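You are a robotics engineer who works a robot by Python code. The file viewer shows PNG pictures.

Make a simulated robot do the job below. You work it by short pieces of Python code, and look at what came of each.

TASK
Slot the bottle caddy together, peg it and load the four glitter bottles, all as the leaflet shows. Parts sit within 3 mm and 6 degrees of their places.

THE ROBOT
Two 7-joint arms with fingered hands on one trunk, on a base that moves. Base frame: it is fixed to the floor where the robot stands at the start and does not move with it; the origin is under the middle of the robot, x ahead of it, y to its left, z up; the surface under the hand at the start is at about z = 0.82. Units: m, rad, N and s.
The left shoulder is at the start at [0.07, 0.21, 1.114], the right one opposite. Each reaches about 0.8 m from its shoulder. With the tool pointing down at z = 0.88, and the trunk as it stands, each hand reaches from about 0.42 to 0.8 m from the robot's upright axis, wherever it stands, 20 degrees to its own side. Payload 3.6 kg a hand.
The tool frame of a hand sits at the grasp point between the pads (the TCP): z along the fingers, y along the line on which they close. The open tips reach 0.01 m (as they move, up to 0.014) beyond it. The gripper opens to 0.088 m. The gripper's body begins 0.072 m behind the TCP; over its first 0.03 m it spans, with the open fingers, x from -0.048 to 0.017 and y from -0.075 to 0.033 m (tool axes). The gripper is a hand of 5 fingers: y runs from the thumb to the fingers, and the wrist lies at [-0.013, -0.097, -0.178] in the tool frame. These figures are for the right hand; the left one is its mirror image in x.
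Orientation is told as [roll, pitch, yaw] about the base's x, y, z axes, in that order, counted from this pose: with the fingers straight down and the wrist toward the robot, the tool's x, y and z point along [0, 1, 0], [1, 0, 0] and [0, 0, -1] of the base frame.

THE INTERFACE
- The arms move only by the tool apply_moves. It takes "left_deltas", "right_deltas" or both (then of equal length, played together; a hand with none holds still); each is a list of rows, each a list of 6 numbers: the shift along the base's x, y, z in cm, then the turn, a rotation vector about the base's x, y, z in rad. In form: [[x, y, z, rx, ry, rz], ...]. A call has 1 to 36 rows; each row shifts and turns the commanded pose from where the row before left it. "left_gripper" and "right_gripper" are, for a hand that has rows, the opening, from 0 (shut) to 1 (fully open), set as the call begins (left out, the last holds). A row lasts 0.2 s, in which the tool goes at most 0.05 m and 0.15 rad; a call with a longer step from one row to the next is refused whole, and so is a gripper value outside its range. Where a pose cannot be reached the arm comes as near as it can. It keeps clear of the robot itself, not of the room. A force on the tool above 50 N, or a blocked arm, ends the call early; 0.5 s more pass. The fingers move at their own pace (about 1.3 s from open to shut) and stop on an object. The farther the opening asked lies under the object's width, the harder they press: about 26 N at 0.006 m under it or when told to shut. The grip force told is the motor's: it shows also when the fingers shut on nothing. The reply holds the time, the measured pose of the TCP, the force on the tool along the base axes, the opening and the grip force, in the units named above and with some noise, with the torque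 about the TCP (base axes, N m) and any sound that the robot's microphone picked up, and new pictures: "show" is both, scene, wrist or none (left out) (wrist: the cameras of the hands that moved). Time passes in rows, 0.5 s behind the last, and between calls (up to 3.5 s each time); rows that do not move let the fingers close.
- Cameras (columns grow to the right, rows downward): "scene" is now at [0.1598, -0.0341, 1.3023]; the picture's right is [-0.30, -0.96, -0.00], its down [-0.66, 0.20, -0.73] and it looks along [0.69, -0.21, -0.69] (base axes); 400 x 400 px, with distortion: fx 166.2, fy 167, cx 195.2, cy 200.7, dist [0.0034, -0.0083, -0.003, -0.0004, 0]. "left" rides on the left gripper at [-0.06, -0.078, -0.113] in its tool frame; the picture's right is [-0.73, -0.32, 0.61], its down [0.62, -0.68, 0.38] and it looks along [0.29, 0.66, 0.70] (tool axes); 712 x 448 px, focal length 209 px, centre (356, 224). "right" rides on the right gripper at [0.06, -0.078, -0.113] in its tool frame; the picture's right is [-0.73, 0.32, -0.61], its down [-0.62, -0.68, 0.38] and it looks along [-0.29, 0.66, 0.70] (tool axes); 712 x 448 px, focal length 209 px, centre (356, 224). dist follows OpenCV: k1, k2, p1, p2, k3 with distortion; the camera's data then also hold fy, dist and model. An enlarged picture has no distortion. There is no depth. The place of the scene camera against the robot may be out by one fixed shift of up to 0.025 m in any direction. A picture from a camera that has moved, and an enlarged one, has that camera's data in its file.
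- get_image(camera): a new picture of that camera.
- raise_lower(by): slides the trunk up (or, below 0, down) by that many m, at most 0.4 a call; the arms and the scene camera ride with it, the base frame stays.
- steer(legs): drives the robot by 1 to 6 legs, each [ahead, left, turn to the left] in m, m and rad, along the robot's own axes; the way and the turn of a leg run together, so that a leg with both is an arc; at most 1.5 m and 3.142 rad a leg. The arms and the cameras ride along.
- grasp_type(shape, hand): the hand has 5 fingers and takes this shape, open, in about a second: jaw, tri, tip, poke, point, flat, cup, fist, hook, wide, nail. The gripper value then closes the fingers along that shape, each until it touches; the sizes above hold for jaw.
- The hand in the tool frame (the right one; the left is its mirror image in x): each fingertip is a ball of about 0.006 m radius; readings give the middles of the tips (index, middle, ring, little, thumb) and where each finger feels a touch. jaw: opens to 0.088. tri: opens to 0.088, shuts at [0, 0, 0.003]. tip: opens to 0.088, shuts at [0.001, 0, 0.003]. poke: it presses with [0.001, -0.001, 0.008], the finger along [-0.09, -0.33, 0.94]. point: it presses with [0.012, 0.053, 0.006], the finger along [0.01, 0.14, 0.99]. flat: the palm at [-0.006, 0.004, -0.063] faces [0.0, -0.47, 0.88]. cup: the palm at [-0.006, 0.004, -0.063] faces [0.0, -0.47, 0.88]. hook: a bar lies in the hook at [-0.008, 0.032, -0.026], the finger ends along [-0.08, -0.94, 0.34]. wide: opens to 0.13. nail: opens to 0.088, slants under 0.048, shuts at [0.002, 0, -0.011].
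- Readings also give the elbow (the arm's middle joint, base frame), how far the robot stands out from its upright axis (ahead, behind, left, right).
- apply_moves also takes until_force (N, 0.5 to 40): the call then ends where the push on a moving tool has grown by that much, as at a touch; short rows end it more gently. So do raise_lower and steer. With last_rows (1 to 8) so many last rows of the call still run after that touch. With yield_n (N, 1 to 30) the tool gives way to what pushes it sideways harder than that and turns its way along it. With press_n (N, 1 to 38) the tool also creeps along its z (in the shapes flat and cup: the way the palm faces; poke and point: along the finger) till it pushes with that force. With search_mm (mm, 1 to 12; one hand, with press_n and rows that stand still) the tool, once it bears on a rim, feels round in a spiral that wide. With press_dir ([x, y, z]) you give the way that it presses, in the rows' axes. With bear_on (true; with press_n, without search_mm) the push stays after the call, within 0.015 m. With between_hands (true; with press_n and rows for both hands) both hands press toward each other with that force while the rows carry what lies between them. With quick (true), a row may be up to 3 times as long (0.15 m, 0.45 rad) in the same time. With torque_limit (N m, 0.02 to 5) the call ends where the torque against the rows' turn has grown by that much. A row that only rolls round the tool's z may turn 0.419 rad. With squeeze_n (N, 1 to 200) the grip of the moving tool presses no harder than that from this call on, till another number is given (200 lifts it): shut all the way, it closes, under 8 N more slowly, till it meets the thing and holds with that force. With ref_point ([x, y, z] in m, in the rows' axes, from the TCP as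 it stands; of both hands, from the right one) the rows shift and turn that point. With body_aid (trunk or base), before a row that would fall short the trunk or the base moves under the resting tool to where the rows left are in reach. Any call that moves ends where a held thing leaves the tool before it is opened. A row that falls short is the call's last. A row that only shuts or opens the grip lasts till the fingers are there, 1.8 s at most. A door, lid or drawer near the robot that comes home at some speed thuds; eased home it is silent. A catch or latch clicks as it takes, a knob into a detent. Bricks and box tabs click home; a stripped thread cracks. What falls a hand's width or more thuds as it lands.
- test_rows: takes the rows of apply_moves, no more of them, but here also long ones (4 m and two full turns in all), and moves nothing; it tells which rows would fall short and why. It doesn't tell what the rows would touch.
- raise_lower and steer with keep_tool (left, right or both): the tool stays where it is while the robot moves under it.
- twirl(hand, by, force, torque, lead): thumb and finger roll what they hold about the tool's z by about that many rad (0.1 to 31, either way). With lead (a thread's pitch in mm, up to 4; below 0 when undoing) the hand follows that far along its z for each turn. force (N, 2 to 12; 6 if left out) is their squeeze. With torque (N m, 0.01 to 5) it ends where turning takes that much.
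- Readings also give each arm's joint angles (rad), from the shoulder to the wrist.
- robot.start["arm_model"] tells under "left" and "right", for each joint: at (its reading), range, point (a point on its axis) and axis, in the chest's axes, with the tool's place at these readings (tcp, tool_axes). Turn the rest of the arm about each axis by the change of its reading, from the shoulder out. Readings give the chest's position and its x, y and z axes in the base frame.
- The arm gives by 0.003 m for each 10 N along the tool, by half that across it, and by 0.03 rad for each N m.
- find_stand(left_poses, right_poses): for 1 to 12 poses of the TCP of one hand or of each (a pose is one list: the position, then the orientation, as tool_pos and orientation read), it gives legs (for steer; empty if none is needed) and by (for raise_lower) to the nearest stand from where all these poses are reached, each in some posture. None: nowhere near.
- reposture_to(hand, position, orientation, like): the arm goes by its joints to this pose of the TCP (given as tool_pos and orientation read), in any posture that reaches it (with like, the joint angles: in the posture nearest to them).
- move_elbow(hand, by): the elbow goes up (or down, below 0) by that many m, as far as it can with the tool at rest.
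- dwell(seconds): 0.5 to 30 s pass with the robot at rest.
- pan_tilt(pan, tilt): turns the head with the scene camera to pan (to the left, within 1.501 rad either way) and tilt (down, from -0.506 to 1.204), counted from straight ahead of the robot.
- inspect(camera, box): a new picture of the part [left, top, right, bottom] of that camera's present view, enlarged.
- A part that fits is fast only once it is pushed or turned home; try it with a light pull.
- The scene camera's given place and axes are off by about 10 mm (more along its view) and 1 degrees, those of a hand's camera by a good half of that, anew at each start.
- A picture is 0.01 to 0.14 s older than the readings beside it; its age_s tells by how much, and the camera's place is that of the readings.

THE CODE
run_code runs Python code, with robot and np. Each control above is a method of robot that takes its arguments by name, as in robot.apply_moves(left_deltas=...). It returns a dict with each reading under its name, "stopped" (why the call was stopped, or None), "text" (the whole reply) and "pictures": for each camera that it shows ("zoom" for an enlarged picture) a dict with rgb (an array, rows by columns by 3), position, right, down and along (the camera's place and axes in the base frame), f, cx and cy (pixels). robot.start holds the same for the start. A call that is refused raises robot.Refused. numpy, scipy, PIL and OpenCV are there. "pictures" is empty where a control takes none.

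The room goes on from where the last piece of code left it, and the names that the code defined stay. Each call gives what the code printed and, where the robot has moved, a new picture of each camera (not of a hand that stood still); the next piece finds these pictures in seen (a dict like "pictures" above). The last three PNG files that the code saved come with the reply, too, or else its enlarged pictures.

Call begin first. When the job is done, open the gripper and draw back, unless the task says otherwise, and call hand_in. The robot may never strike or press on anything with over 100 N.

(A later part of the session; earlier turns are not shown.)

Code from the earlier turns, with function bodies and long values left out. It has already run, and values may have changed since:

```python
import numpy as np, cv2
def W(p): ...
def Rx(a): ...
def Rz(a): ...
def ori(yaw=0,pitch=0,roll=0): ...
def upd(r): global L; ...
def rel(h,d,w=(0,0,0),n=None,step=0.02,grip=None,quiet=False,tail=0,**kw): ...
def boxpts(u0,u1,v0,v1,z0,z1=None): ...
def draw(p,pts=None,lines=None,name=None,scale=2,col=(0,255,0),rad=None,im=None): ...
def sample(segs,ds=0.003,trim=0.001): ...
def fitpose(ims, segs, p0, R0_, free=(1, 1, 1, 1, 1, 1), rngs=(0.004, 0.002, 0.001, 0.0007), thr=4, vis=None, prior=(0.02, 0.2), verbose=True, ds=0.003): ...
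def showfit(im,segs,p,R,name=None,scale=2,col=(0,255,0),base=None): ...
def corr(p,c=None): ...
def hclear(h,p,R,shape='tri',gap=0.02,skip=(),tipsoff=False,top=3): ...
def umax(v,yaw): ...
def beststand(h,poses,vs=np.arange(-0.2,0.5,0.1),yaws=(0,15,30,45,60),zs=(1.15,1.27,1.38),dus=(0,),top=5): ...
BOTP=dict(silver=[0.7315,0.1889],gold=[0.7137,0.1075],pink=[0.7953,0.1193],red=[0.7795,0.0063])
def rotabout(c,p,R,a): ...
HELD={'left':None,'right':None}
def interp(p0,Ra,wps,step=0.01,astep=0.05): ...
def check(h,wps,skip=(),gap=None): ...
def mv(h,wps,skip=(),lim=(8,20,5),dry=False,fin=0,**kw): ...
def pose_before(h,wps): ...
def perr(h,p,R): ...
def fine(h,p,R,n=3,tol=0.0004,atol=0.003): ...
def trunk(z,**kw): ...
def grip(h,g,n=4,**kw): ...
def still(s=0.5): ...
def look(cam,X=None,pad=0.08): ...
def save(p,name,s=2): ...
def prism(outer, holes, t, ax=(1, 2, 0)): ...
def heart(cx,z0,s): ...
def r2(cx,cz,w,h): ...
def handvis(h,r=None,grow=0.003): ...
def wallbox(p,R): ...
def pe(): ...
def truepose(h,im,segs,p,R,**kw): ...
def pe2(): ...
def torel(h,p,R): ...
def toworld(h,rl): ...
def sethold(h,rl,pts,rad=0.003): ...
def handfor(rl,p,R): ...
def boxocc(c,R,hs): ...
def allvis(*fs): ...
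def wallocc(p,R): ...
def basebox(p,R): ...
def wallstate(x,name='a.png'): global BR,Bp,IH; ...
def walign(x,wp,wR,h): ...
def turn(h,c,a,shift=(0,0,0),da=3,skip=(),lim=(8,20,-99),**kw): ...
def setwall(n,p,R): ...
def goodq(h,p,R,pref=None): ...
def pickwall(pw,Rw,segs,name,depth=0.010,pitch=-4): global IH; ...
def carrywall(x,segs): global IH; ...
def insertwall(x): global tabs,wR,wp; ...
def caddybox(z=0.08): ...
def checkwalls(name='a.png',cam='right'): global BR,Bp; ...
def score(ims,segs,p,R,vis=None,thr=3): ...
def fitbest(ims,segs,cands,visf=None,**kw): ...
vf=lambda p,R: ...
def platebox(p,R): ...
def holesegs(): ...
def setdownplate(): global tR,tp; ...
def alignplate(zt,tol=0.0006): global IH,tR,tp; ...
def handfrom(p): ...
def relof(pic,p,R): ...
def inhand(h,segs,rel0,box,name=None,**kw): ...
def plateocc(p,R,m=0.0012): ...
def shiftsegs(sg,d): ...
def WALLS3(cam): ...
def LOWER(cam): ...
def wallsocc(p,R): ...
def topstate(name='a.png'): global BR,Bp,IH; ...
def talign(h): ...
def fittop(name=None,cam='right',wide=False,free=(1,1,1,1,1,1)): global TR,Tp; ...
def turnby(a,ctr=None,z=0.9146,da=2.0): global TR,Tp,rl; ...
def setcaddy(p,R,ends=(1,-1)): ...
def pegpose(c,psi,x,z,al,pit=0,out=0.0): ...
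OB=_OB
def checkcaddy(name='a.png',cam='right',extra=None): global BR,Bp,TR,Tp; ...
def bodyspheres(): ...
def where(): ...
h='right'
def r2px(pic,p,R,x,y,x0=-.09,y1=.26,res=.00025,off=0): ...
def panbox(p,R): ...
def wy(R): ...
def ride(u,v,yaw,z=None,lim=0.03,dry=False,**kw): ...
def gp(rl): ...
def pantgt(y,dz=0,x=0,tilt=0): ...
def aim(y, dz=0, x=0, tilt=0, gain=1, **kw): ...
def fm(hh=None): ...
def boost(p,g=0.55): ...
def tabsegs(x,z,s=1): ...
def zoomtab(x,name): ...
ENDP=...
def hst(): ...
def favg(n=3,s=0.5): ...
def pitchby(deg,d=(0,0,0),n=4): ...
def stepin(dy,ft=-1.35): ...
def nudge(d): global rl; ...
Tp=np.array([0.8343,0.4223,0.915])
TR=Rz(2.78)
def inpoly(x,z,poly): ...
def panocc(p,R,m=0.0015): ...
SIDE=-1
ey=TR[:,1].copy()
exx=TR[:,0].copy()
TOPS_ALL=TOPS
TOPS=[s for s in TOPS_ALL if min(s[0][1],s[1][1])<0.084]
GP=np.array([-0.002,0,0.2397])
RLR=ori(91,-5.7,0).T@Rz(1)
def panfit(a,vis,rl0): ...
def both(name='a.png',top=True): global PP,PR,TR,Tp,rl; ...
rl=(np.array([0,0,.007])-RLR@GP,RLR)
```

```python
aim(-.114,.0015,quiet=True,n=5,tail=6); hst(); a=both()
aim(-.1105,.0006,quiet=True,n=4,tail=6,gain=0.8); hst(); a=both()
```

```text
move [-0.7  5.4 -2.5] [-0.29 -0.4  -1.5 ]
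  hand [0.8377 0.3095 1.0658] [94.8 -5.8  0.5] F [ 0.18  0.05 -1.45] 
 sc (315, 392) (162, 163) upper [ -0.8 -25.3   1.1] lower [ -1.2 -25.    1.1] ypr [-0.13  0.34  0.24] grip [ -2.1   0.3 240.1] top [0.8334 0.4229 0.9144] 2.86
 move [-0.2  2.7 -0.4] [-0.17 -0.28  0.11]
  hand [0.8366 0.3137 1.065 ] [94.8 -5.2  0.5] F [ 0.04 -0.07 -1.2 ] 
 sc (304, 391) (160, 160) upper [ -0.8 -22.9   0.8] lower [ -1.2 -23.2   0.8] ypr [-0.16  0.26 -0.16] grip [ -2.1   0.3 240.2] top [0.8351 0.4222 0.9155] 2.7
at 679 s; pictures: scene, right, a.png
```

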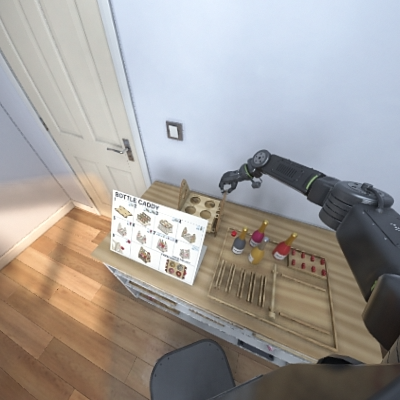

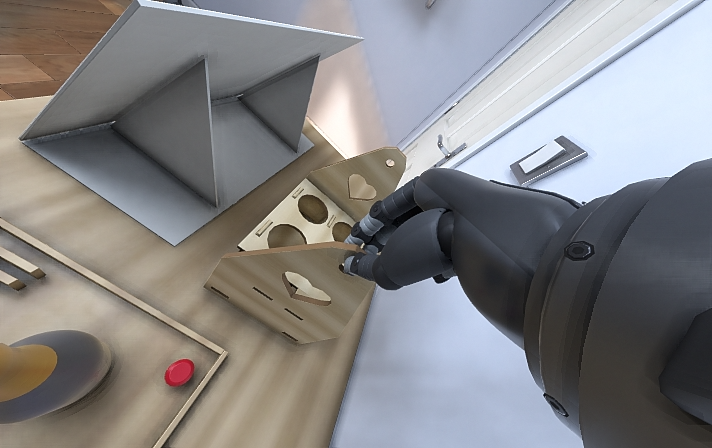

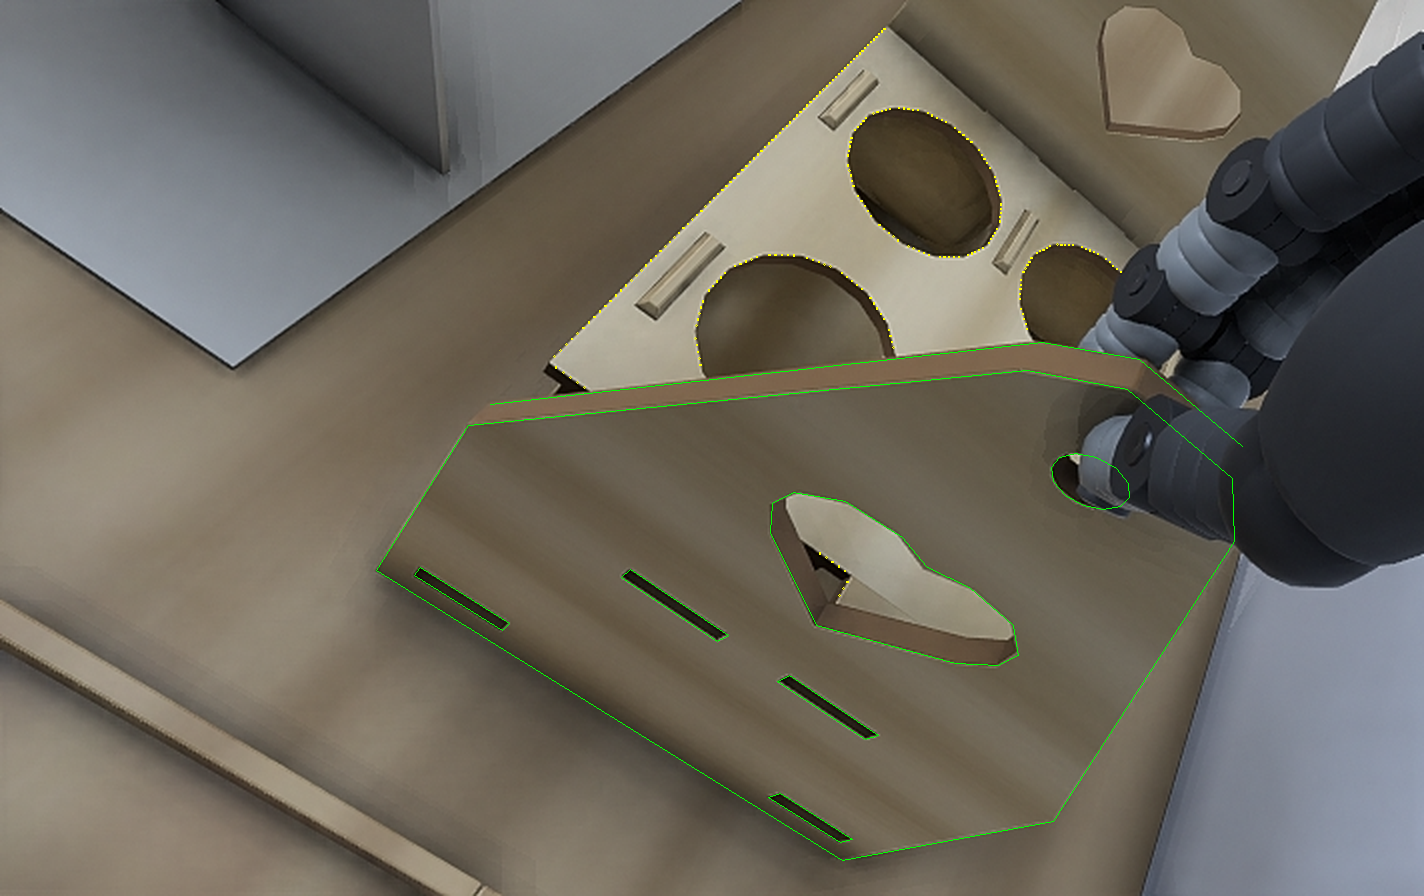

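```python
rel(h,exx*0.001+ey*0.002,w=-ey*np.radians(0.15),n=3,tail=4,quiet=True,until_force=3); hst(); a=both()
pitchby(2.5,ey*0.002); hst(); a=both()
```

```text
hand [0.8389 0.3148 1.0645] [94.9 -5.5  0. ] F [-0.13  0.14 -1.17] 
 sc (311, 388) (158, 160) upper [  0.6 -21.6   0.5] lower [  0.6 -22.    0.5] ypr [ 0.49  0.   -0.3 ] grip [ -2.3   0.2 240.3] top [0.8341 0.4232 0.9157] 2.76
  hand [0.8363 0.3165 1.0645] [94.9 -7.8 -0.1] F [-0.12 -0.59 -1.81] 
 sc (276, 389) (156, 156) upper [  0.6 -19.8  -0.5] lower [  0.3 -20.   -0.5] ypr [-0.19  0.22 -0.14] grip [ -2.3   0.4 240.6] top [0.8328 0.4242 0.9149] 2.83
at 683 s; pictures: scene, right, a.png
```

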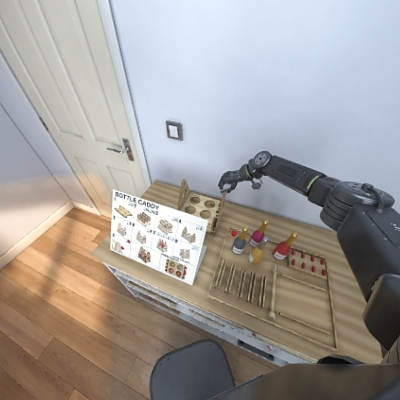

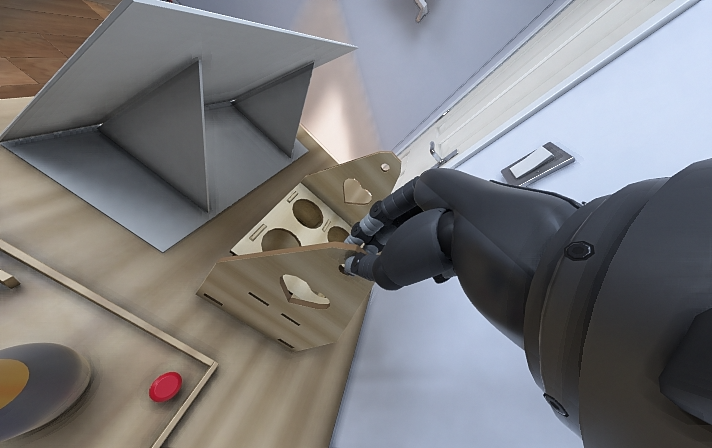

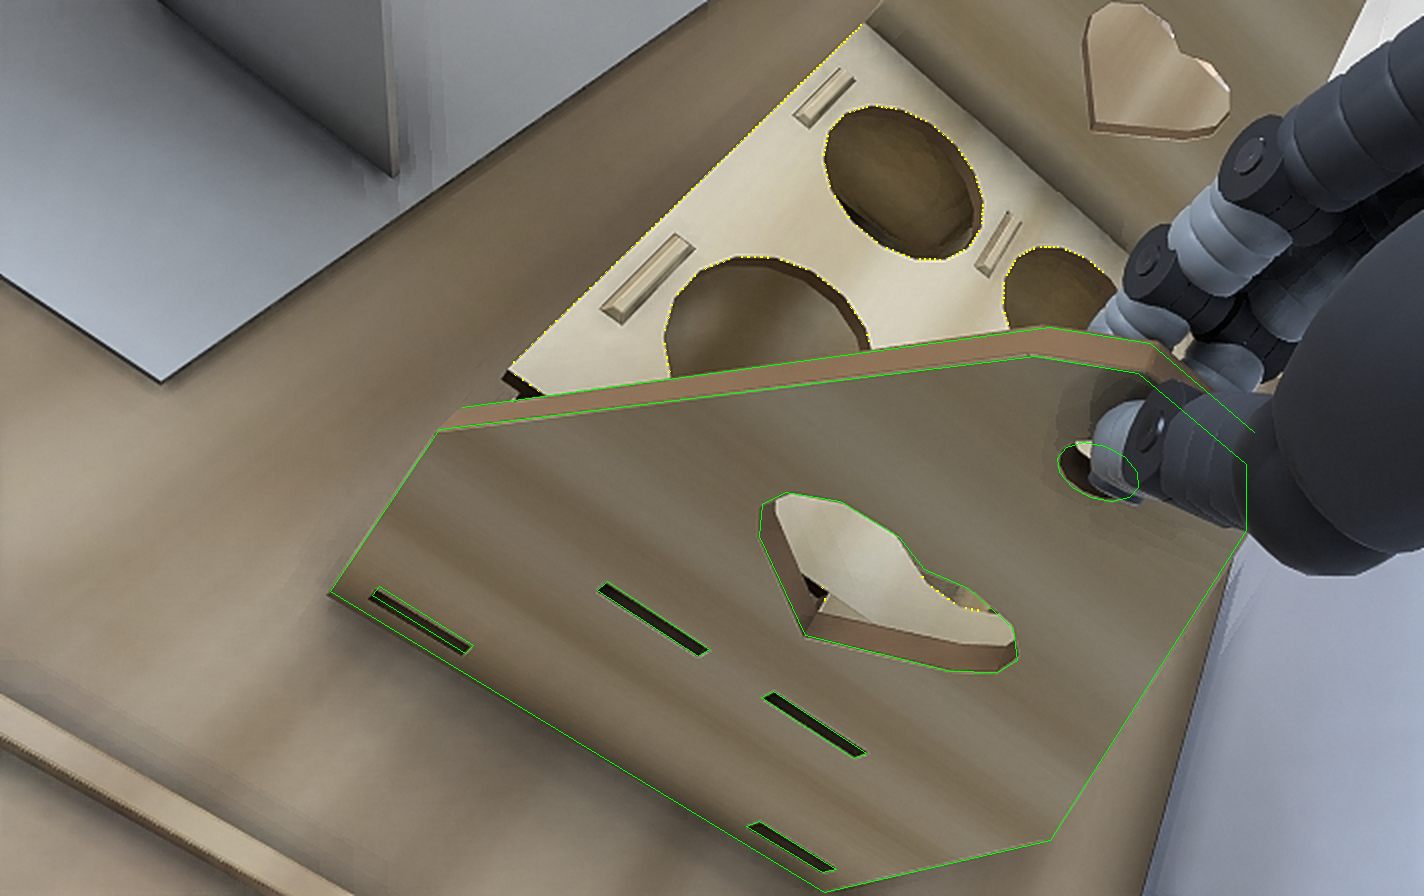

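```python
pitchby(2.5,ey*0.001); hst(); a=both()
pitchby(2.0,ey*0.001); hst(); a=both()
```

```text
hand [0.8365 0.3171 1.0649] [ 95.  -10.   -0.2] F [-0.19 -0.59 -1.65] 
 sc (287, 392) (155, 155) upper [  0.7 -19.9  -0.1] lower [  0.3 -20.5  -0.1] ypr [ 0.45  0.26 -0.47] grip [ -2.2   0.1 240.5] top [0.8344 0.4233 0.9142] 2.76
  hand [0.8369 0.3183 1.0644] [ 94.9 -12.1  -0.2] F [-0.12 -0.19 -1.37] 
 sc (268, 390) (152, 158) upper [  0.4 -20.    0.8] lower [  0.1 -21.5   0.8] ypr [ 0.52  0.25 -1.11] grip [ -2.3  -0.  240.4] top [0.8339 0.4237 0.9141] 2.72
at 686 s; pictures: scene, right, a.png
```

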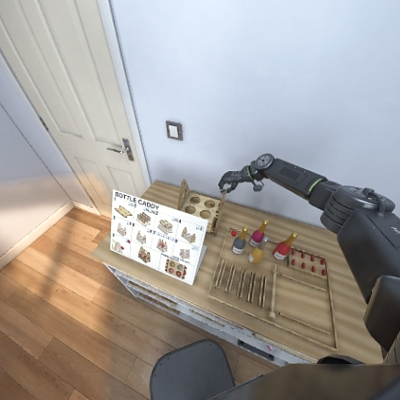

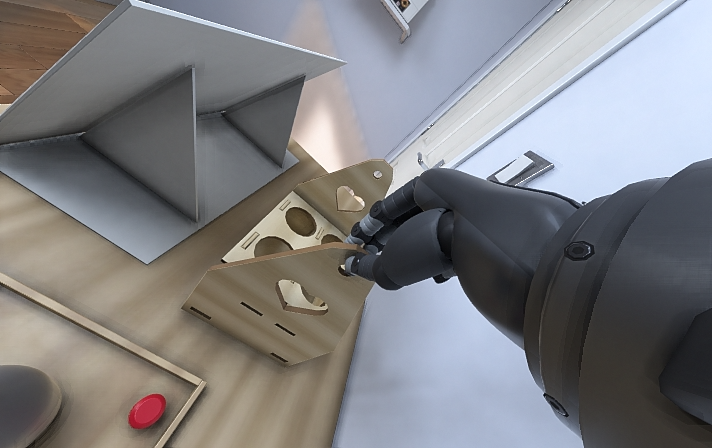

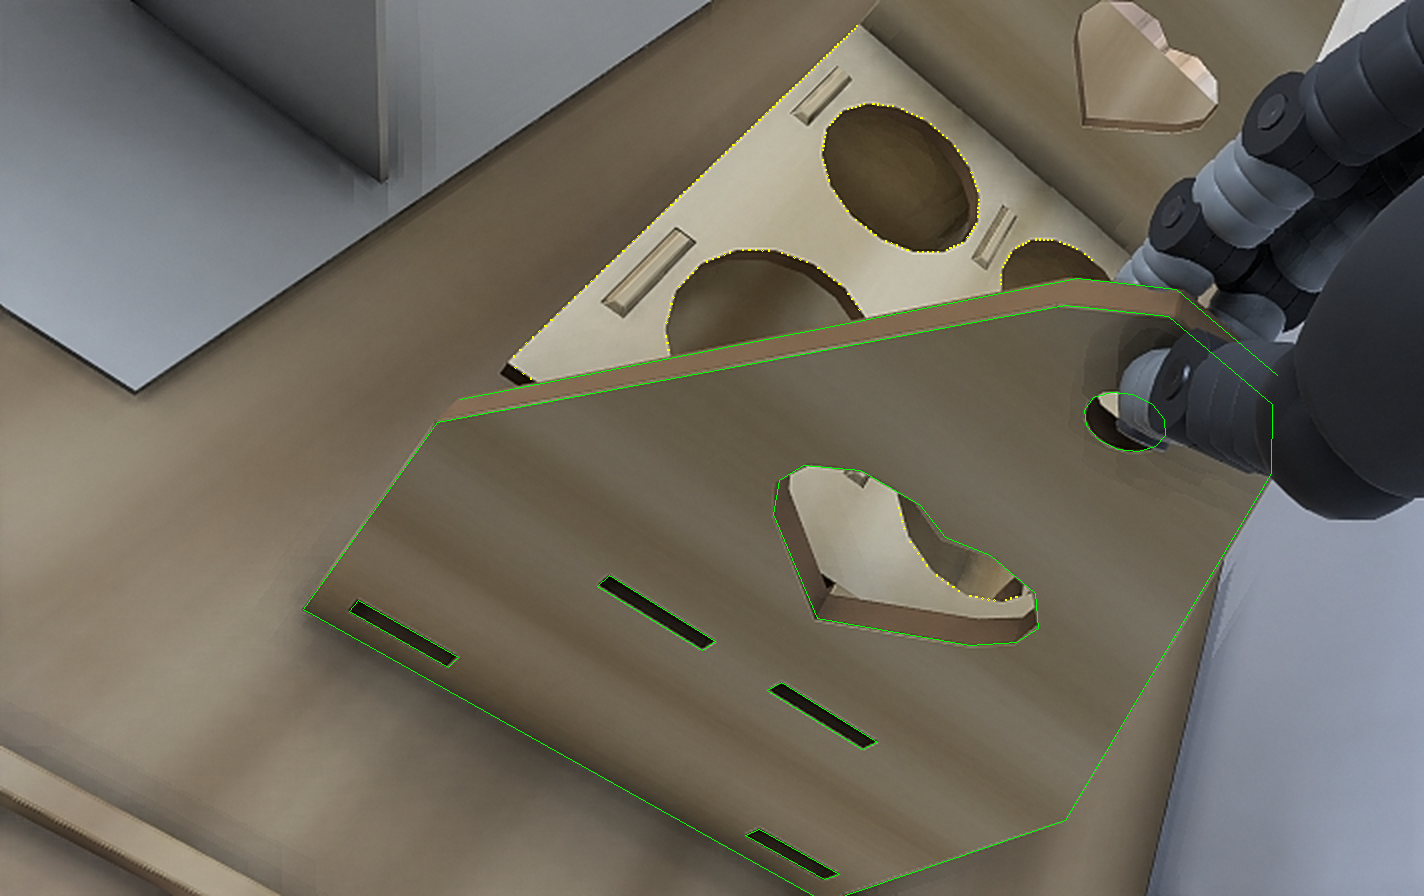

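```python
def wiggle(ax=0.0008,az=0.0008,d=(0,0,0),turns=2,m=8,**kw):
    pts=[exx*ax*np.sin(t)*min(1,t/1.5)+np.array([0,0,az*np.cos(t)*min(1,t/1.5)]) for t in np.linspace(0,2*np.pi*turns,m*turns+1)]+[np.zeros(3)]
    n=len(pts); pts=[p+np.array(d)*i/(n-1) for i,p in enumerate(pts)]
    rows=[[float(x) for x in W(b-a_)*100]+[0,0,0] for a_,b in zip(pts,pts[1:])]+[[0.]*6]*3
    k=dict(until_force=5); k.update(kw)
    return upd(robot.apply_moves(**{h+'_deltas':rows},**k))
wiggle(d=-ey*0.0015+[0,0,-0.0003]); hst(); a=both()
```

```text
hand [0.8372 0.3167 1.0639] [ 94.9 -12.1  -0.2] F [-0.2   0.18 -3.26] 
 sc (256, 342) (156, 156) upper [  0.5 -16.9  -0.7] lower [  0.6 -16.   -0.7] ypr [-0.36 -0.08  0.69] grip [ -2.2   0.1 240.6] top [0.8331 0.4241 0.9157] 3.04
at 691 s; pictures: scene, a.png
```

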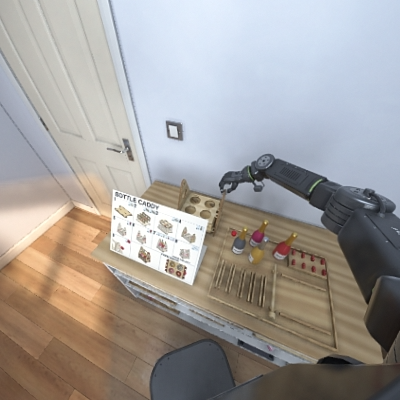

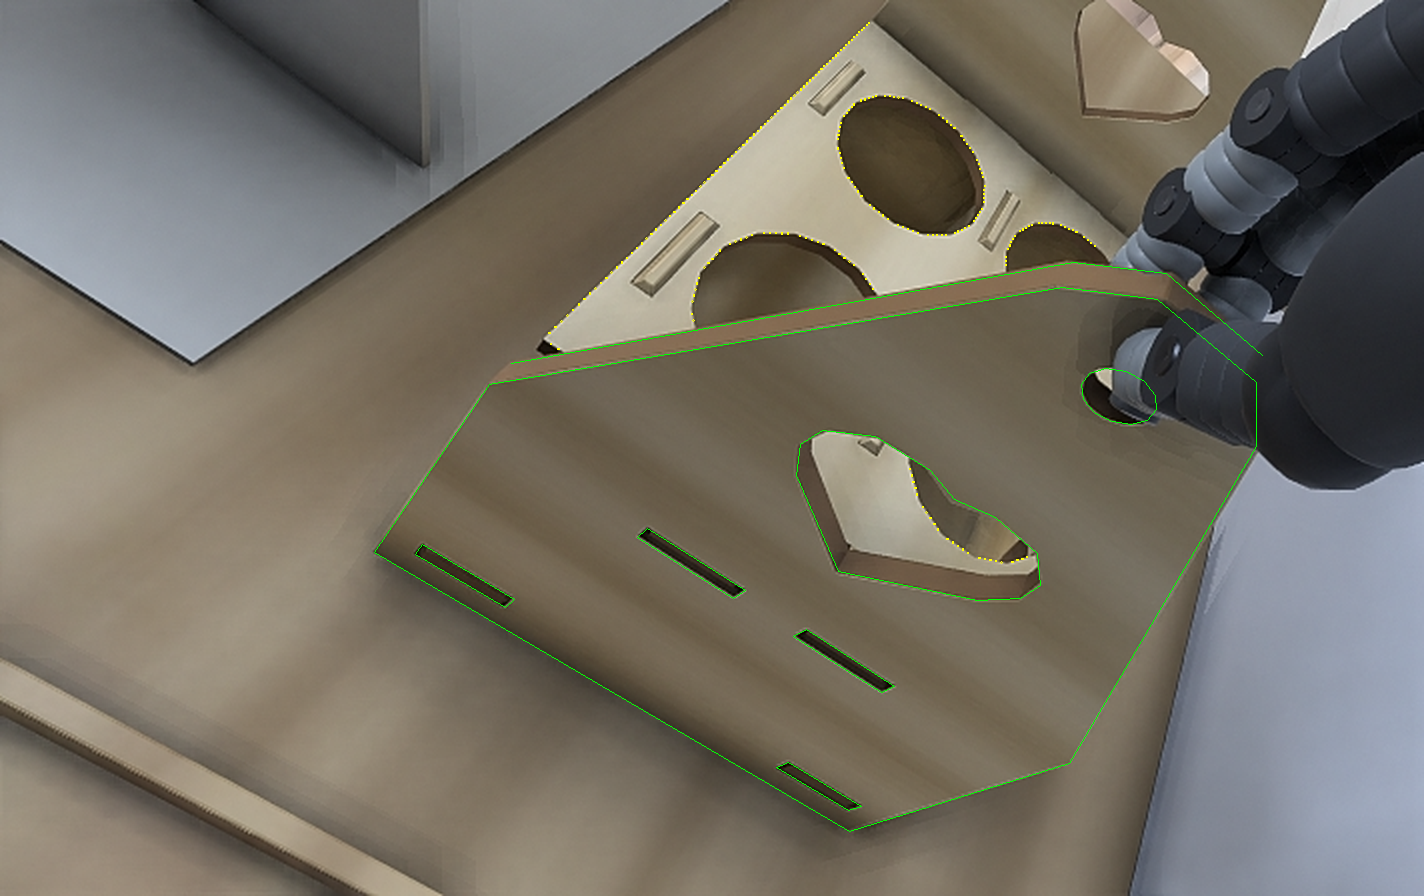

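```python
for k in range(4): a=stepin(0.004)
```

```text
hand [0.8363 0.3202 1.0643] [ 94.9 -12.1  -0.2] F [-0.05 -0.01 -2.89] 
 sc (258, 332) (155, 155) upper [  0.4 -15.1  -0.7] lower [  0.5 -15.4  -0.7] ypr [-0.3  -0.08 -0.25] grip [ -2.2   0.1 240.7] top [0.8352 0.423  0.9151] 2.99
  hand [0.836  0.3232 1.0634] [ 94.9 -12.1  -0.2] F [ 0.11  0.06 -2.08] 
 sc (220, 318) (159, 163) upper [ 0.7 -9.3 -0.1] lower [ 0.8 -8.5 -0.1] ypr [ 0.31 -0.06  0.63] grip [ -2.3  -0.  240.6] top [0.834  0.4238 0.9142] 2.85
  hand [0.8367 0.3281 1.064 ] [ 94.9 -12.1  -0.2] F [-0.05 -0.13 -0.29] 
 sc (234, 326) (167, 178) upper [ 0.7 -5.5 -0.9] lower [ 0.8 -4.7 -0.9] ypr [-0.19 -0.04  0.59] grip [ -2.2   0.1 240.5] top [0.834  0.4234 0.9146] 2.99
  hand [0.8382 0.332  1.0648] [ 94.9 -12.1  -0.2] F [-0.51 -0.3  -0.63] 
 sc (221, 330) (168, 182) upper [ 0.8 -1.2 -0.7] lower [ 0.8 -0.3 -0.7] ypr [ 0.05 -0.06  0.62] grip [ -2.2   0.  240.5] top [0.8343 0.4248 0.9153] 3.08
at 698 s; pictures: scene, right, a.png
```

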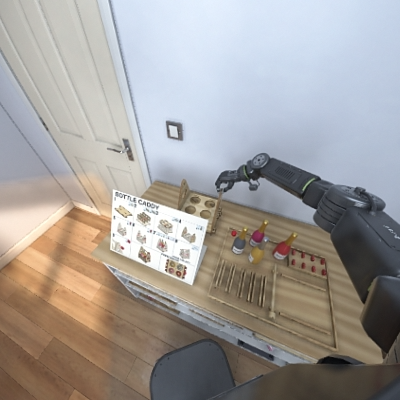

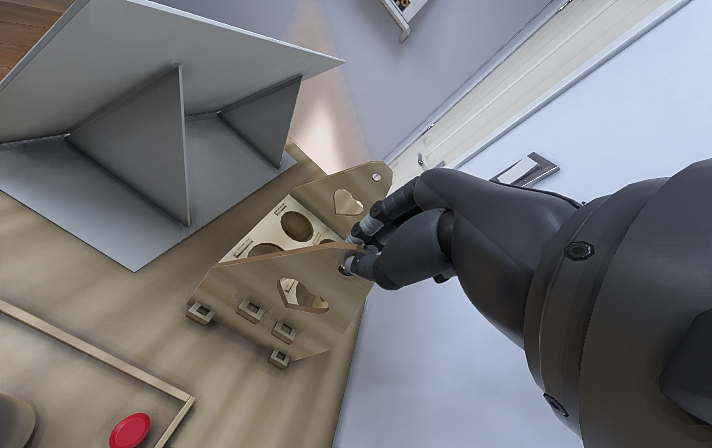

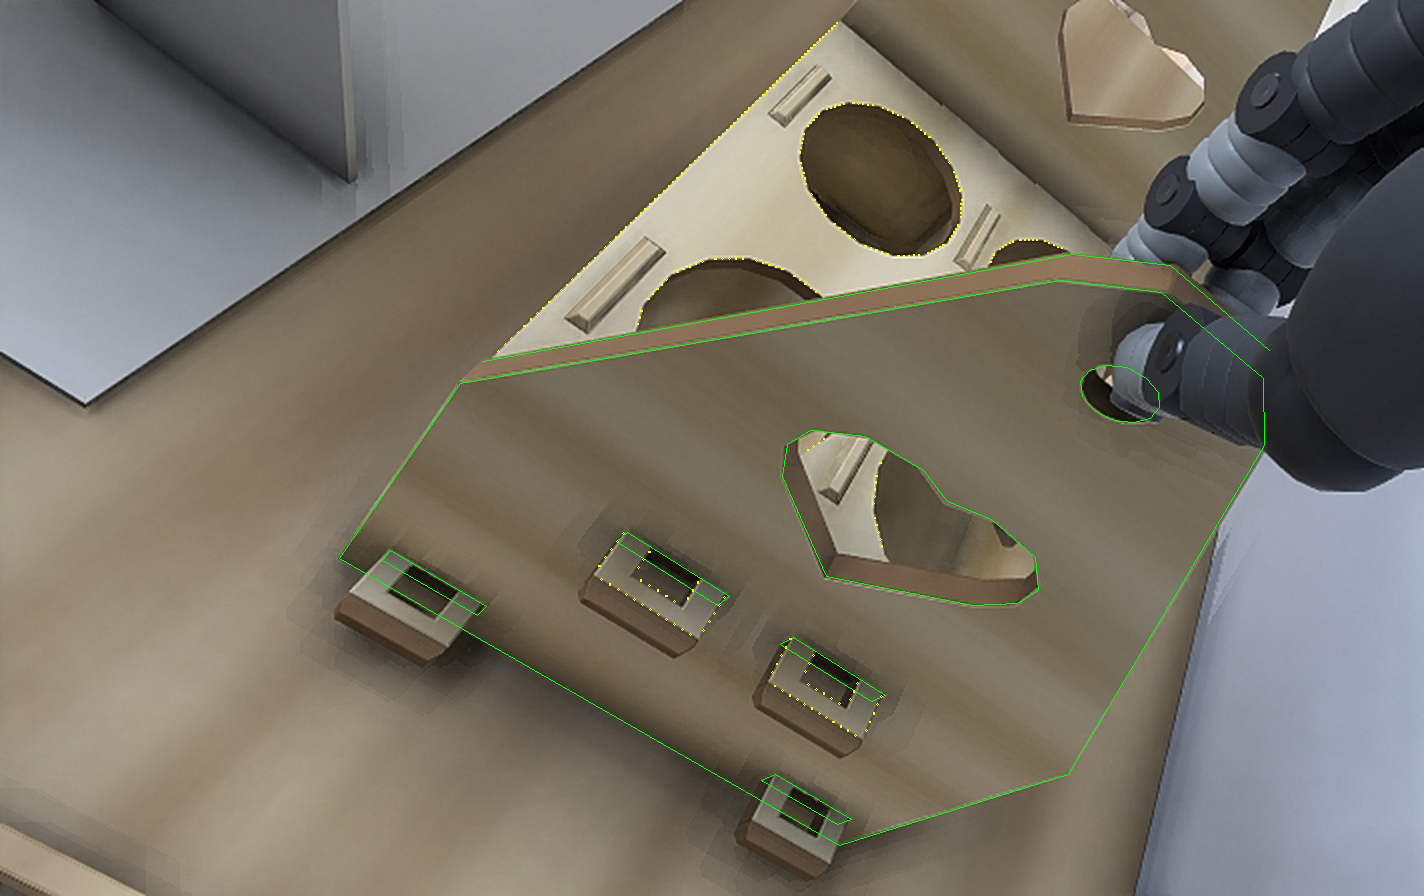

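```python
a=stepin(0.0022,-0.2)
grip(h,0.12,n=4,quiet=True); hst(); a=both()
grip(h,0.5,n=4,quiet=True); a=both(); HELD[h]=None
rel(h,[0,0,0.035],n=6,tail=3,quiet=True,until_force=3); hst()
rl=torel(h,PP,PR); a=both()
```

```text
hand [0.8364 0.3343 1.0627] [ 94.9 -12.1  -0.2] F [-0.01 -0.61 -1.36] 
 sc (213, 302) (172, 188) upper [ 0.7 -0.5 -1. ] lower [ 0.8  0.  -1. ] ypr [-0.   -0.11  0.36] grip [ -2.1   0.1 240.5] top [0.8333 0.4247 0.915 ] 2.93
  hand [0.8362 0.3343 1.063 ] [ 94.9 -12.2  -0.2] F [-0.06 -0.18 -0.05] 
 sc (210, 308) (175, 188) upper [ 0.7 -0.4 -1. ] lower [ 0.9  0.  -1. ] ypr [-0.   -0.12  0.29] grip [ -2.2  -0.1 240.8] top [0.8334 0.4247 0.9149] 2.93
 sc (213, 321) (174, 188) upper [ 0.7 -0.3 -1. ] lower [ 0.8  0.  -1. ] ypr [-0.01 -0.1   0.27] grip [ -2.3  -0.2 240.8] top [0.8334 0.4247 0.9149] 2.93
  hand [0.837  0.3354 1.1   ] [ 94.9 -12.2  -0.2] F [-0.09  0.33 -0.06] 
 sc (241, 342) (197, 214) upper [ 0.7 -0.4 -0.9] lower [ 0.9  0.1 -0.9] ypr [ 0.05 -0.11  0.34] grip [ -2.2   1.1 275.5] top [0.8335 0.4245 0.9153] 3.02
at 705 s; pictures: scene, right, a.png
```

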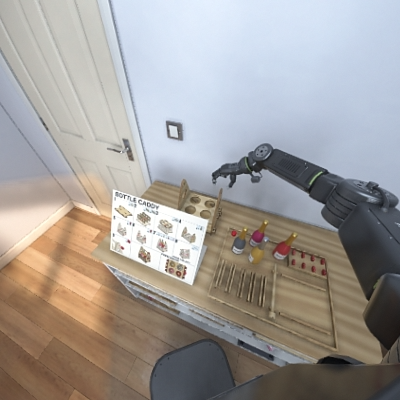

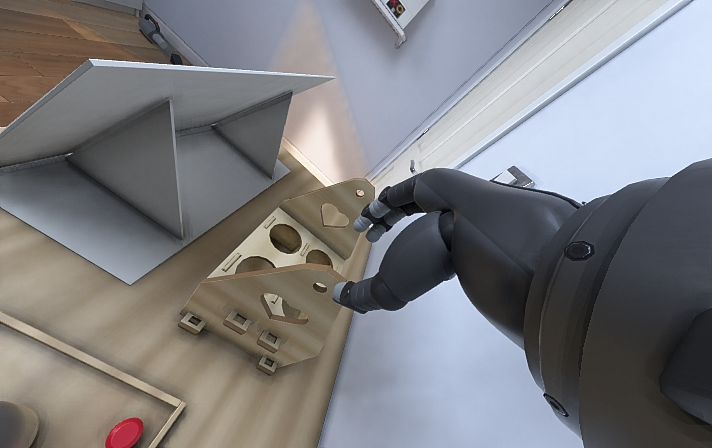

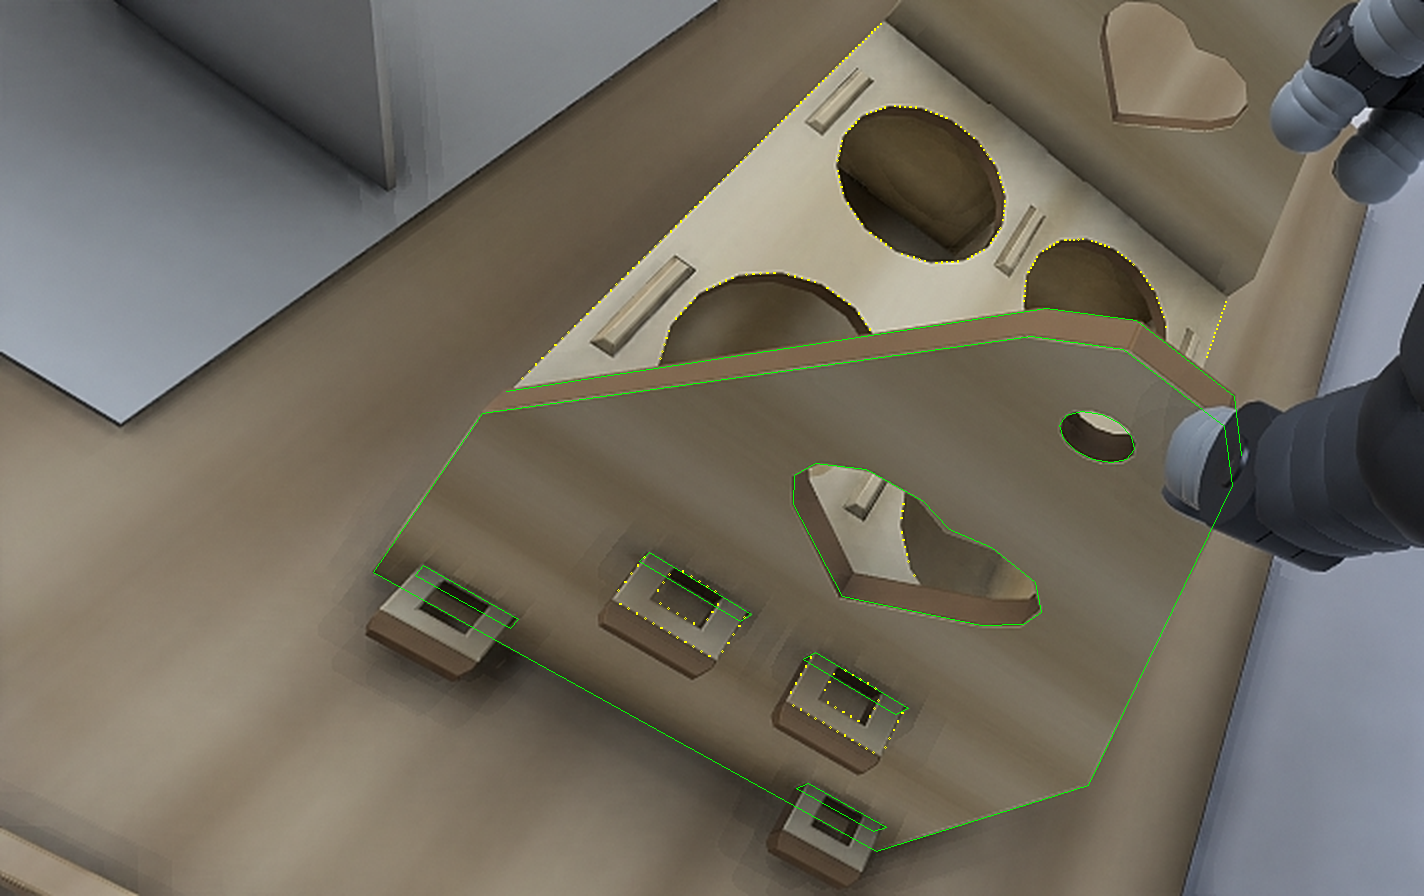

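```python
Tp=np.array([0.8338,0.4243,0.915]); TR=Rz(2.98); Bp=Tp-[0,0,.076]; BR=TR.copy(); setcaddy(Bp,BR)
mv(h,([0.82,0.25,1.20],ori(85,-5,0)))
def panels(name='a.png',cam='right'):
    global Tp,TR
    a=look(cam,np.array([Tp+TR@[x,y,z] for x in(-.08,.08) for y in(-.11,.11) for z in(-.098,.02)]+[Tp+TR@[0,y,.15] for y in(-.09,.09)]),pad=0.03)
    hv=handvis(cam) if cam!='scene' else (lambda pc,X:np.ones(len(X),bool))
    P0={s:(Tp+TR@[0,s*.088,-.098],TR) for s in(1,-1)}
    Tp,TR=fitpose([a],TOPS_ALL,Tp,TR,vis=allvis(hv,panocc(*P0[1]),panocc(*P0[-1])),free=(1,1,1,0,0,1),verbose=False,ds=0.002); im=None
    print(' top',Tp.round(4),wy(TR))
    for s in(1,-1):
        vis=allvis(hv,boxocc(Tp+TR@[0,0,-.04],TR,[.08,.084,.04]),panocc(*P0[-s]))
        P_,R_=fitpose([a],ENDP,Tp+TR@[0,s*.088,-.098],TR,vis=vis,thr=3,verbose=False,rngs=(.005,.003,.002,.001,.0007))
        up=TR.T@(P_+R_@[0,0,.095]-Tp)+[0,-s*.088,.003]; lo=TR.T@(P_+R_@[0,0,.019]-Tp)+[0,-s*.088,.079]
        print(' panel',s,score([a],ENDP,P_,R_,vis,3),'upper',(up*1000).round(1),'lower',(lo*1000).round(1),'ypr',wy(TR.T@R_)); im=showfit(a,ENDP,P_,R_,name,base=im)
    return a
a=panels()
z=look('scene',boxpts(0.73,0.84,-0.2,-0.03,0.83,0.87),pad=0.05); save(z,'b.png',2.5)
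```

```text
check {'hand': (36, 'ER', 40), 'arm': (130, 'wall'), 'held': (999,), 'margin': 0.45, 'err': 0.0002, 'q': array([ 1.36,  1.19, -1.36,  1.46,  1.92, -0.96, -0.66])} 
t=706.8 stop=None baseT=(0.160,0.150,40.5) chest_z=1.395
 right: p=[0.8199 0.2488 1.1998] ypr=[85.  -5.3 -0.1] F=[ 0.5  0.7 -0.3] M=[0.   0.02 0.02] gap=0.0442 gf=0.0 el=[ 0.626 -0.087  1.368] q=[ 1.34  1.2  -1.34  1.46  1.92 -0.95 -0.67]
  arm clear (167, 'wall')
 top [0.835  0.4238 0.9135] [2.85 0.   0.  ]
 panel 1 (171, 284) upper [-0.5 -0.3  0.7] lower [-0.6 -0.6  0.7] ypr [-0.17  0.06 -0.18]
 panel -1 (256, 428) upper [ 0.1 -1.5  1.5] lower [ 0.  -1.2  1.5] ypr [0.18 0.03 0.21]
at 707 s; pictures: scene, right, a.png, b.png
```

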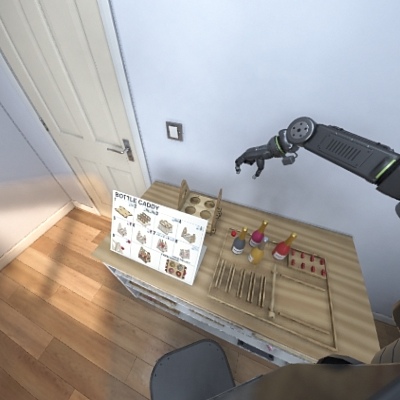

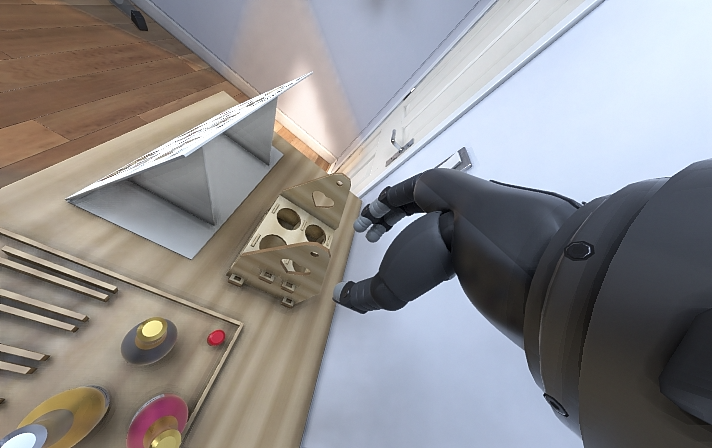

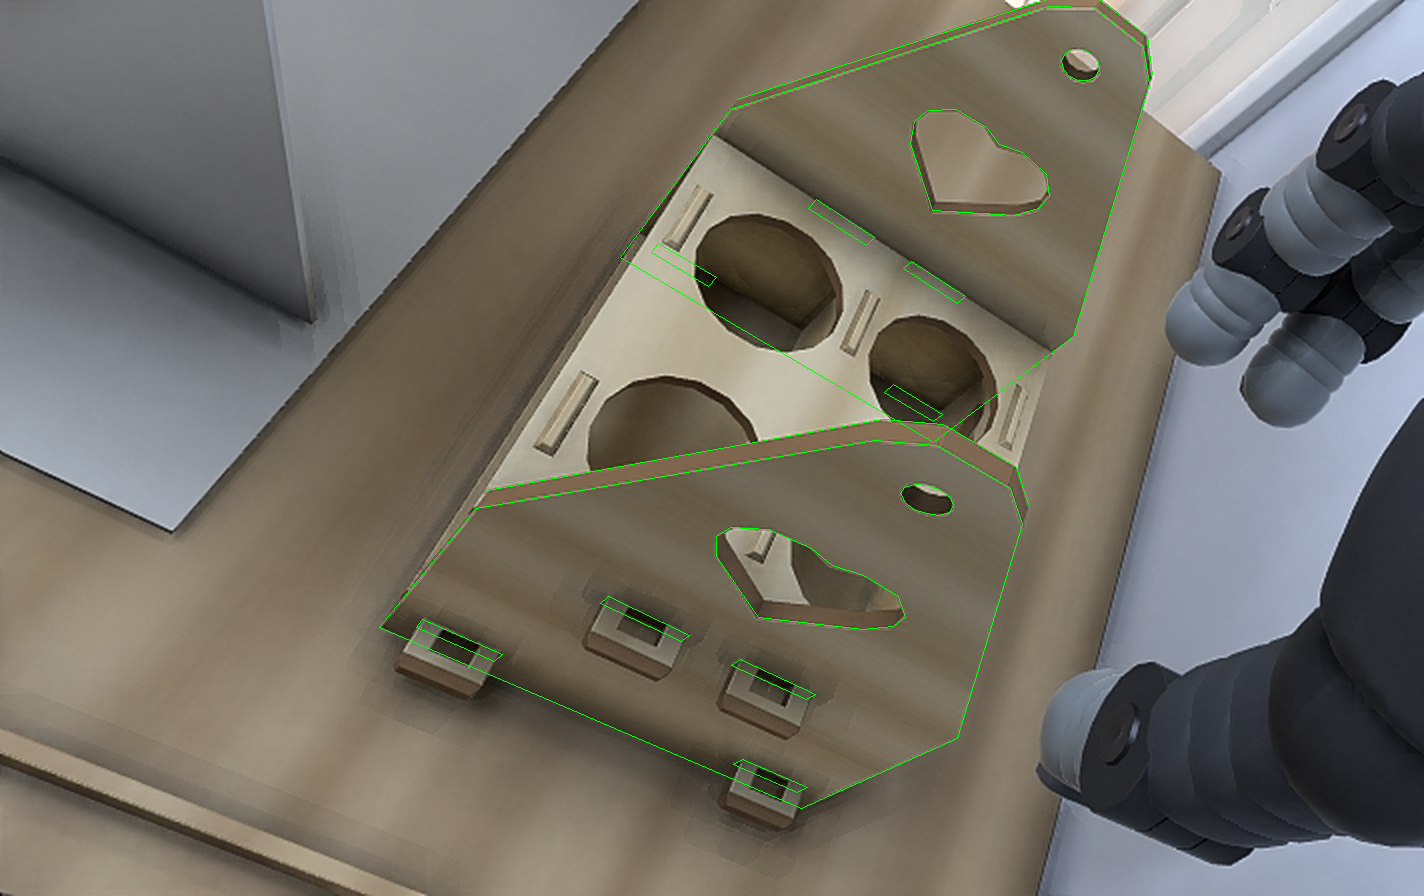

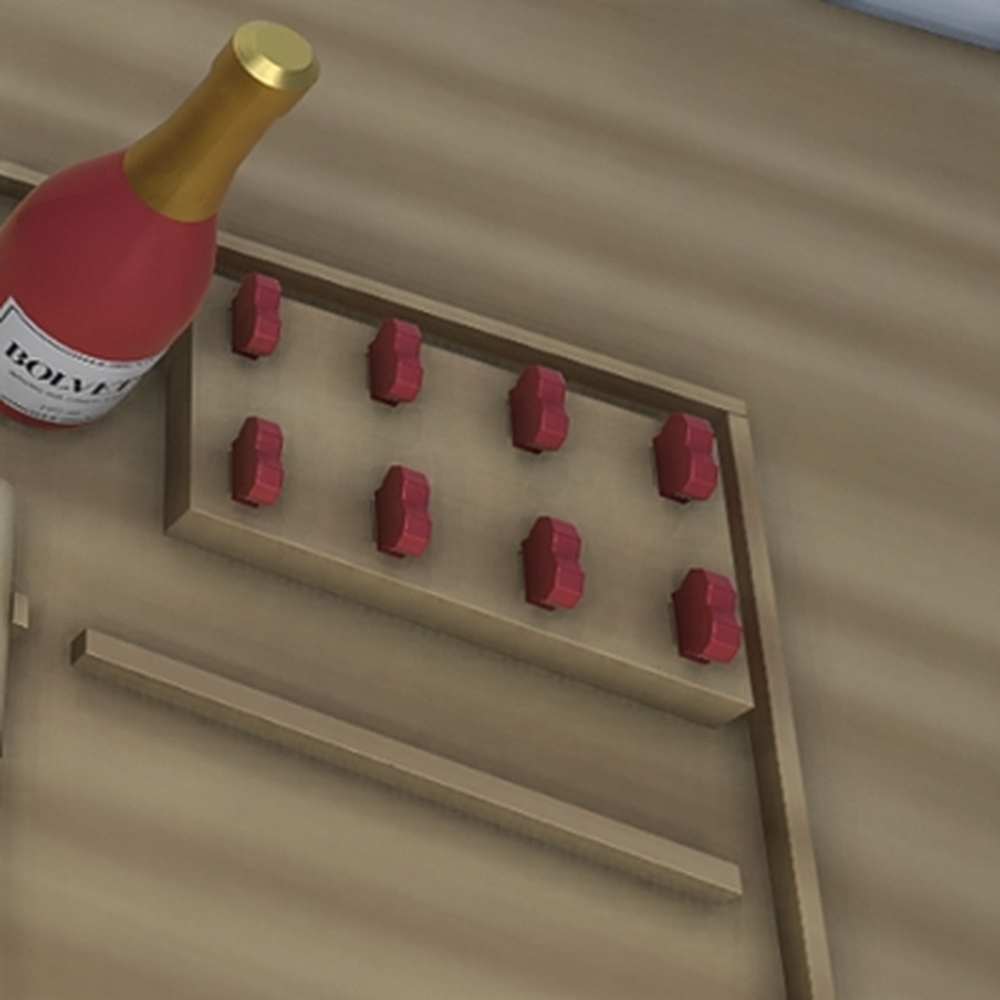

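```python
OB.pop('tabsL'); OB.pop('tabsR'); print(BOTP)
for al in (-25,25,32,40,50):
    out=[]
    for x,z in((-.058,.852),(.058,.852),(-.022,.928),(.022,.928)):
        p,R=pegpose(Tp,3,x,z,al,0,0.002); out.append(hclear(h,p,R,'tip',0.02,tipsoff=True,top=3))
    print(al,(R@[0,0,1]).round(2)); [print('   ',o) for o in out]
```

```text
{'silver': [0.7315, 0.1889], 'gold': [0.7137, 0.1075], 'pink': [0.7953, 0.1193], 'red': [0.7795, 0.0063]}
-25 [ 0.02 -0.42 -0.91]
    [(-23, 'strut', 3), (-20, 'ER', 8), (-18, 'caddy', 19)]
    [(-24, 'caddy', 13), (-20, 'ER', 8), (37, 'table', 22)]
    [(-20, 'ER', 8), (14, 'caddy', 22), (19, 'leaf', 2)]
    [(-20, 'ER', 8), (14, 'caddy', 22), (48, 'EL', 3)]
25 [-0.02  0.42 -0.91]
    [(2, 'silver', 2), (3, 'ER', 22), (9, 'caddy', 22)]
    [(-23, 'ER', 3), (9, 'caddy', 22), (31, 'silver', 2)]
    [(3, 'ER', 22), (20, 'caddy', 22), (41, 'silver', 1)]
    [(3, 'ER', 22), (20, 'caddy', 22), (54, 'silver', 2)]
32 [-0.03  0.53 -0.85]
    [(-13, 'silver', 2), (4, 'ER', 22), (10, 'caddy', 22)]
    [(-5, 'ER', 3), (10, 'caddy', 22), (21, 'silver', 2)]
    [(4, 'ER', 22), (20, 'caddy', 22), (25, 'silver', 1)]
    [(4, 'ER', 22), (20, 'caddy', 22), (37, 'silver', 2)]
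40 [-0.03  0.64 -0.77]
    [(-20, 'silver', 2), (5, 'ER', 22), (11, 'caddy', 22)]
    [(6, 'ER', 22), (12, 'caddy', 22), (18, 'silver', 2)]
    [(5, 'ER', 22), (7, 'silver', 1), (21, 'caddy', 22)]
    [(5, 'ER', 22), (20, 'silver', 2), (21, 'caddy', 22)]
50 [-0.04  0.76 -0.64]
    [(-36, 'silver', 1), (6, 'gold', 2), (7, 'ER', 22)]
    [(-2, 'pink', 2), (7, 'ER', 22), (13, 'caddy', 22)]
    [(-12, 'silver', 2), (7, 'ER', 22), (19, 'gold', 2)]
    [(3, 'silver', 2), (7, 'ER', 22), (13, 'pink', 2)]
at 707 s; pictures: none, as the robot has not moved
```

```python
def pickpose(u,v,al,z=0.858,pit=0):
    R=Rz(1.27)@ori(0,pit,al); return np.array([u,v,z])-R@[0,0,.007],R
def pegposes(al,pit):
    return [pegpose(Tp,3,x,z,al,pit,0.002) for x,z in((-.058,.852),(.058,.852),(-.022,.928),(.022,.928))]+[(p+[0,0,.2],R) for p,R in [pegpose(Tp,3,0,.852,al,pit,0.1)]]+[pickpose(u,v,al,pit=pit) for u,v in((.76,-.055),(.81,-.055),(.76,-.181),(.81,-.181))]
keep={k:OB[k] for k in('silver','gold','pink','red')}
for rem in (('silver',),('silver','gold'),('silver','gold','pink')):
    for k in keep: OB[k]=keep[k]
    for k in rem: OB.pop(k)
    for pit in (0,10):
        print(rem,pit); beststand(h,pegposes(36,pit),vs=(0,0.1,0.2,0.3),yaws=(0,15,30,45),zs=(1.1,1.2,1.3),top=2)
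for k in keep: OB[k]=keep[k]
```

```text
('silver',) 0
(np.float64(0.175), 0.2, 15, 1.2) margin [0.63 0.2  0.63 0.58 0.61 0.04 0.19 0.   0.21] clear [ 11.  14.  52.  51. 146. 124. 124. 138. 138.] score 0.0
(np.float64(0.204), 0.2, 0, 1.1) margin [0.48 0.32 0.61 0.51 0.67 0.28 0.42 0.18 0.38] clear [ 13.  -9.  45.  42. 146. 124. 124. 138. 138.] score -9.0
('silver',) 10
(np.float64(0.175), 0.2, 15, 1.2) margin [0.37 0.04 0.69 0.72 0.52 0.1  0.25 0.07 0.3 ] clear [ 18.  19.  52.  55. 160. 139. 131. 153. 153.] score 4.0
(np.float64(0.175), 0.2, 15, 1.1) margin [ 0.17  0.46  0.71  0.71  0.51 -0.04  0.13 -0.09  0.13] clear [ 18.   5.  51.  53. 159. 139. 131. 153. 153.] score -9.0
('silver', 'gold') 0
(np.float64(0.204), 0.2, 0, 1.1) margin [0.68 0.32 0.64 0.54 0.67 0.28 0.42 0.18 0.38] clear [ 72.  10.  71.  53. 149. 124. 124. 138. 138.] score 10.0
(np.float64(0.175), 0.2, 15, 1.2) margin [0.68 0.2  0.59 0.66 0.61 0.04 0.19 0.   0.21] clear [ 74.  14.  71.  51. 149. 124. 124. 138. 138.] score 0.0
('silver', 'gold') 10
(np.float64(0.175), 0.2, 15, 1.2) margin [0.61 0.04 0.69 0.55 0.52 0.1  0.25 0.07 0.3 ] clear [ 55.  19.  71.  54. 160. 139. 131. 153. 153.] score 4.0
(np.float64(0.175), 0.2, 15, 1.1) margin [ 0.6   0.46  0.52  0.55  0.51 -0.04  0.13 -0.09  0.13] clear [ 52.   6.  64.  50. 160. 139. 131. 153. 153.] score -9.0
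('silver', 'gold', 'pink') 0
(np.float64(0.204), 0.2, 0, 1.1) margin [0.68 0.37 0.64 0.54 0.67 0.28 0.42 0.18 0.38] clear [ 99.  81.  98.  92. 160. 124. 124. 138. 138.] score 18.0
(np.float64(0.175), 0.2, 15, 1.2) margin [0.68 0.39 0.59 0.66 0.61 0.04 0.19 0.   0.21] clear [ 99.  81.  98.  92. 159. 124. 124. 138. 138.] score 0.0
('silver', 'gold', 'pink') 10
(np.float64(0.175), 0.2, 15, 1.2) margin [0.61 0.04 0.69 0.55 0.52 0.1  0.25 0.07 0.3 ] clear [102.  81. 102.  86. 165. 139. 131. 153. 153.] score 4.0
(np.float64(0.175), 0.2, 15, 1.1) margin [ 0.6   0.46  0.52  0.55  0.51 -0.04  0.13 -0.09  0.13] clear [ 89.  81.  98.  86. 163. 139. 131. 153. 153.] score -9.0
at 707 s; pictures: none, as the robot has not moved
```

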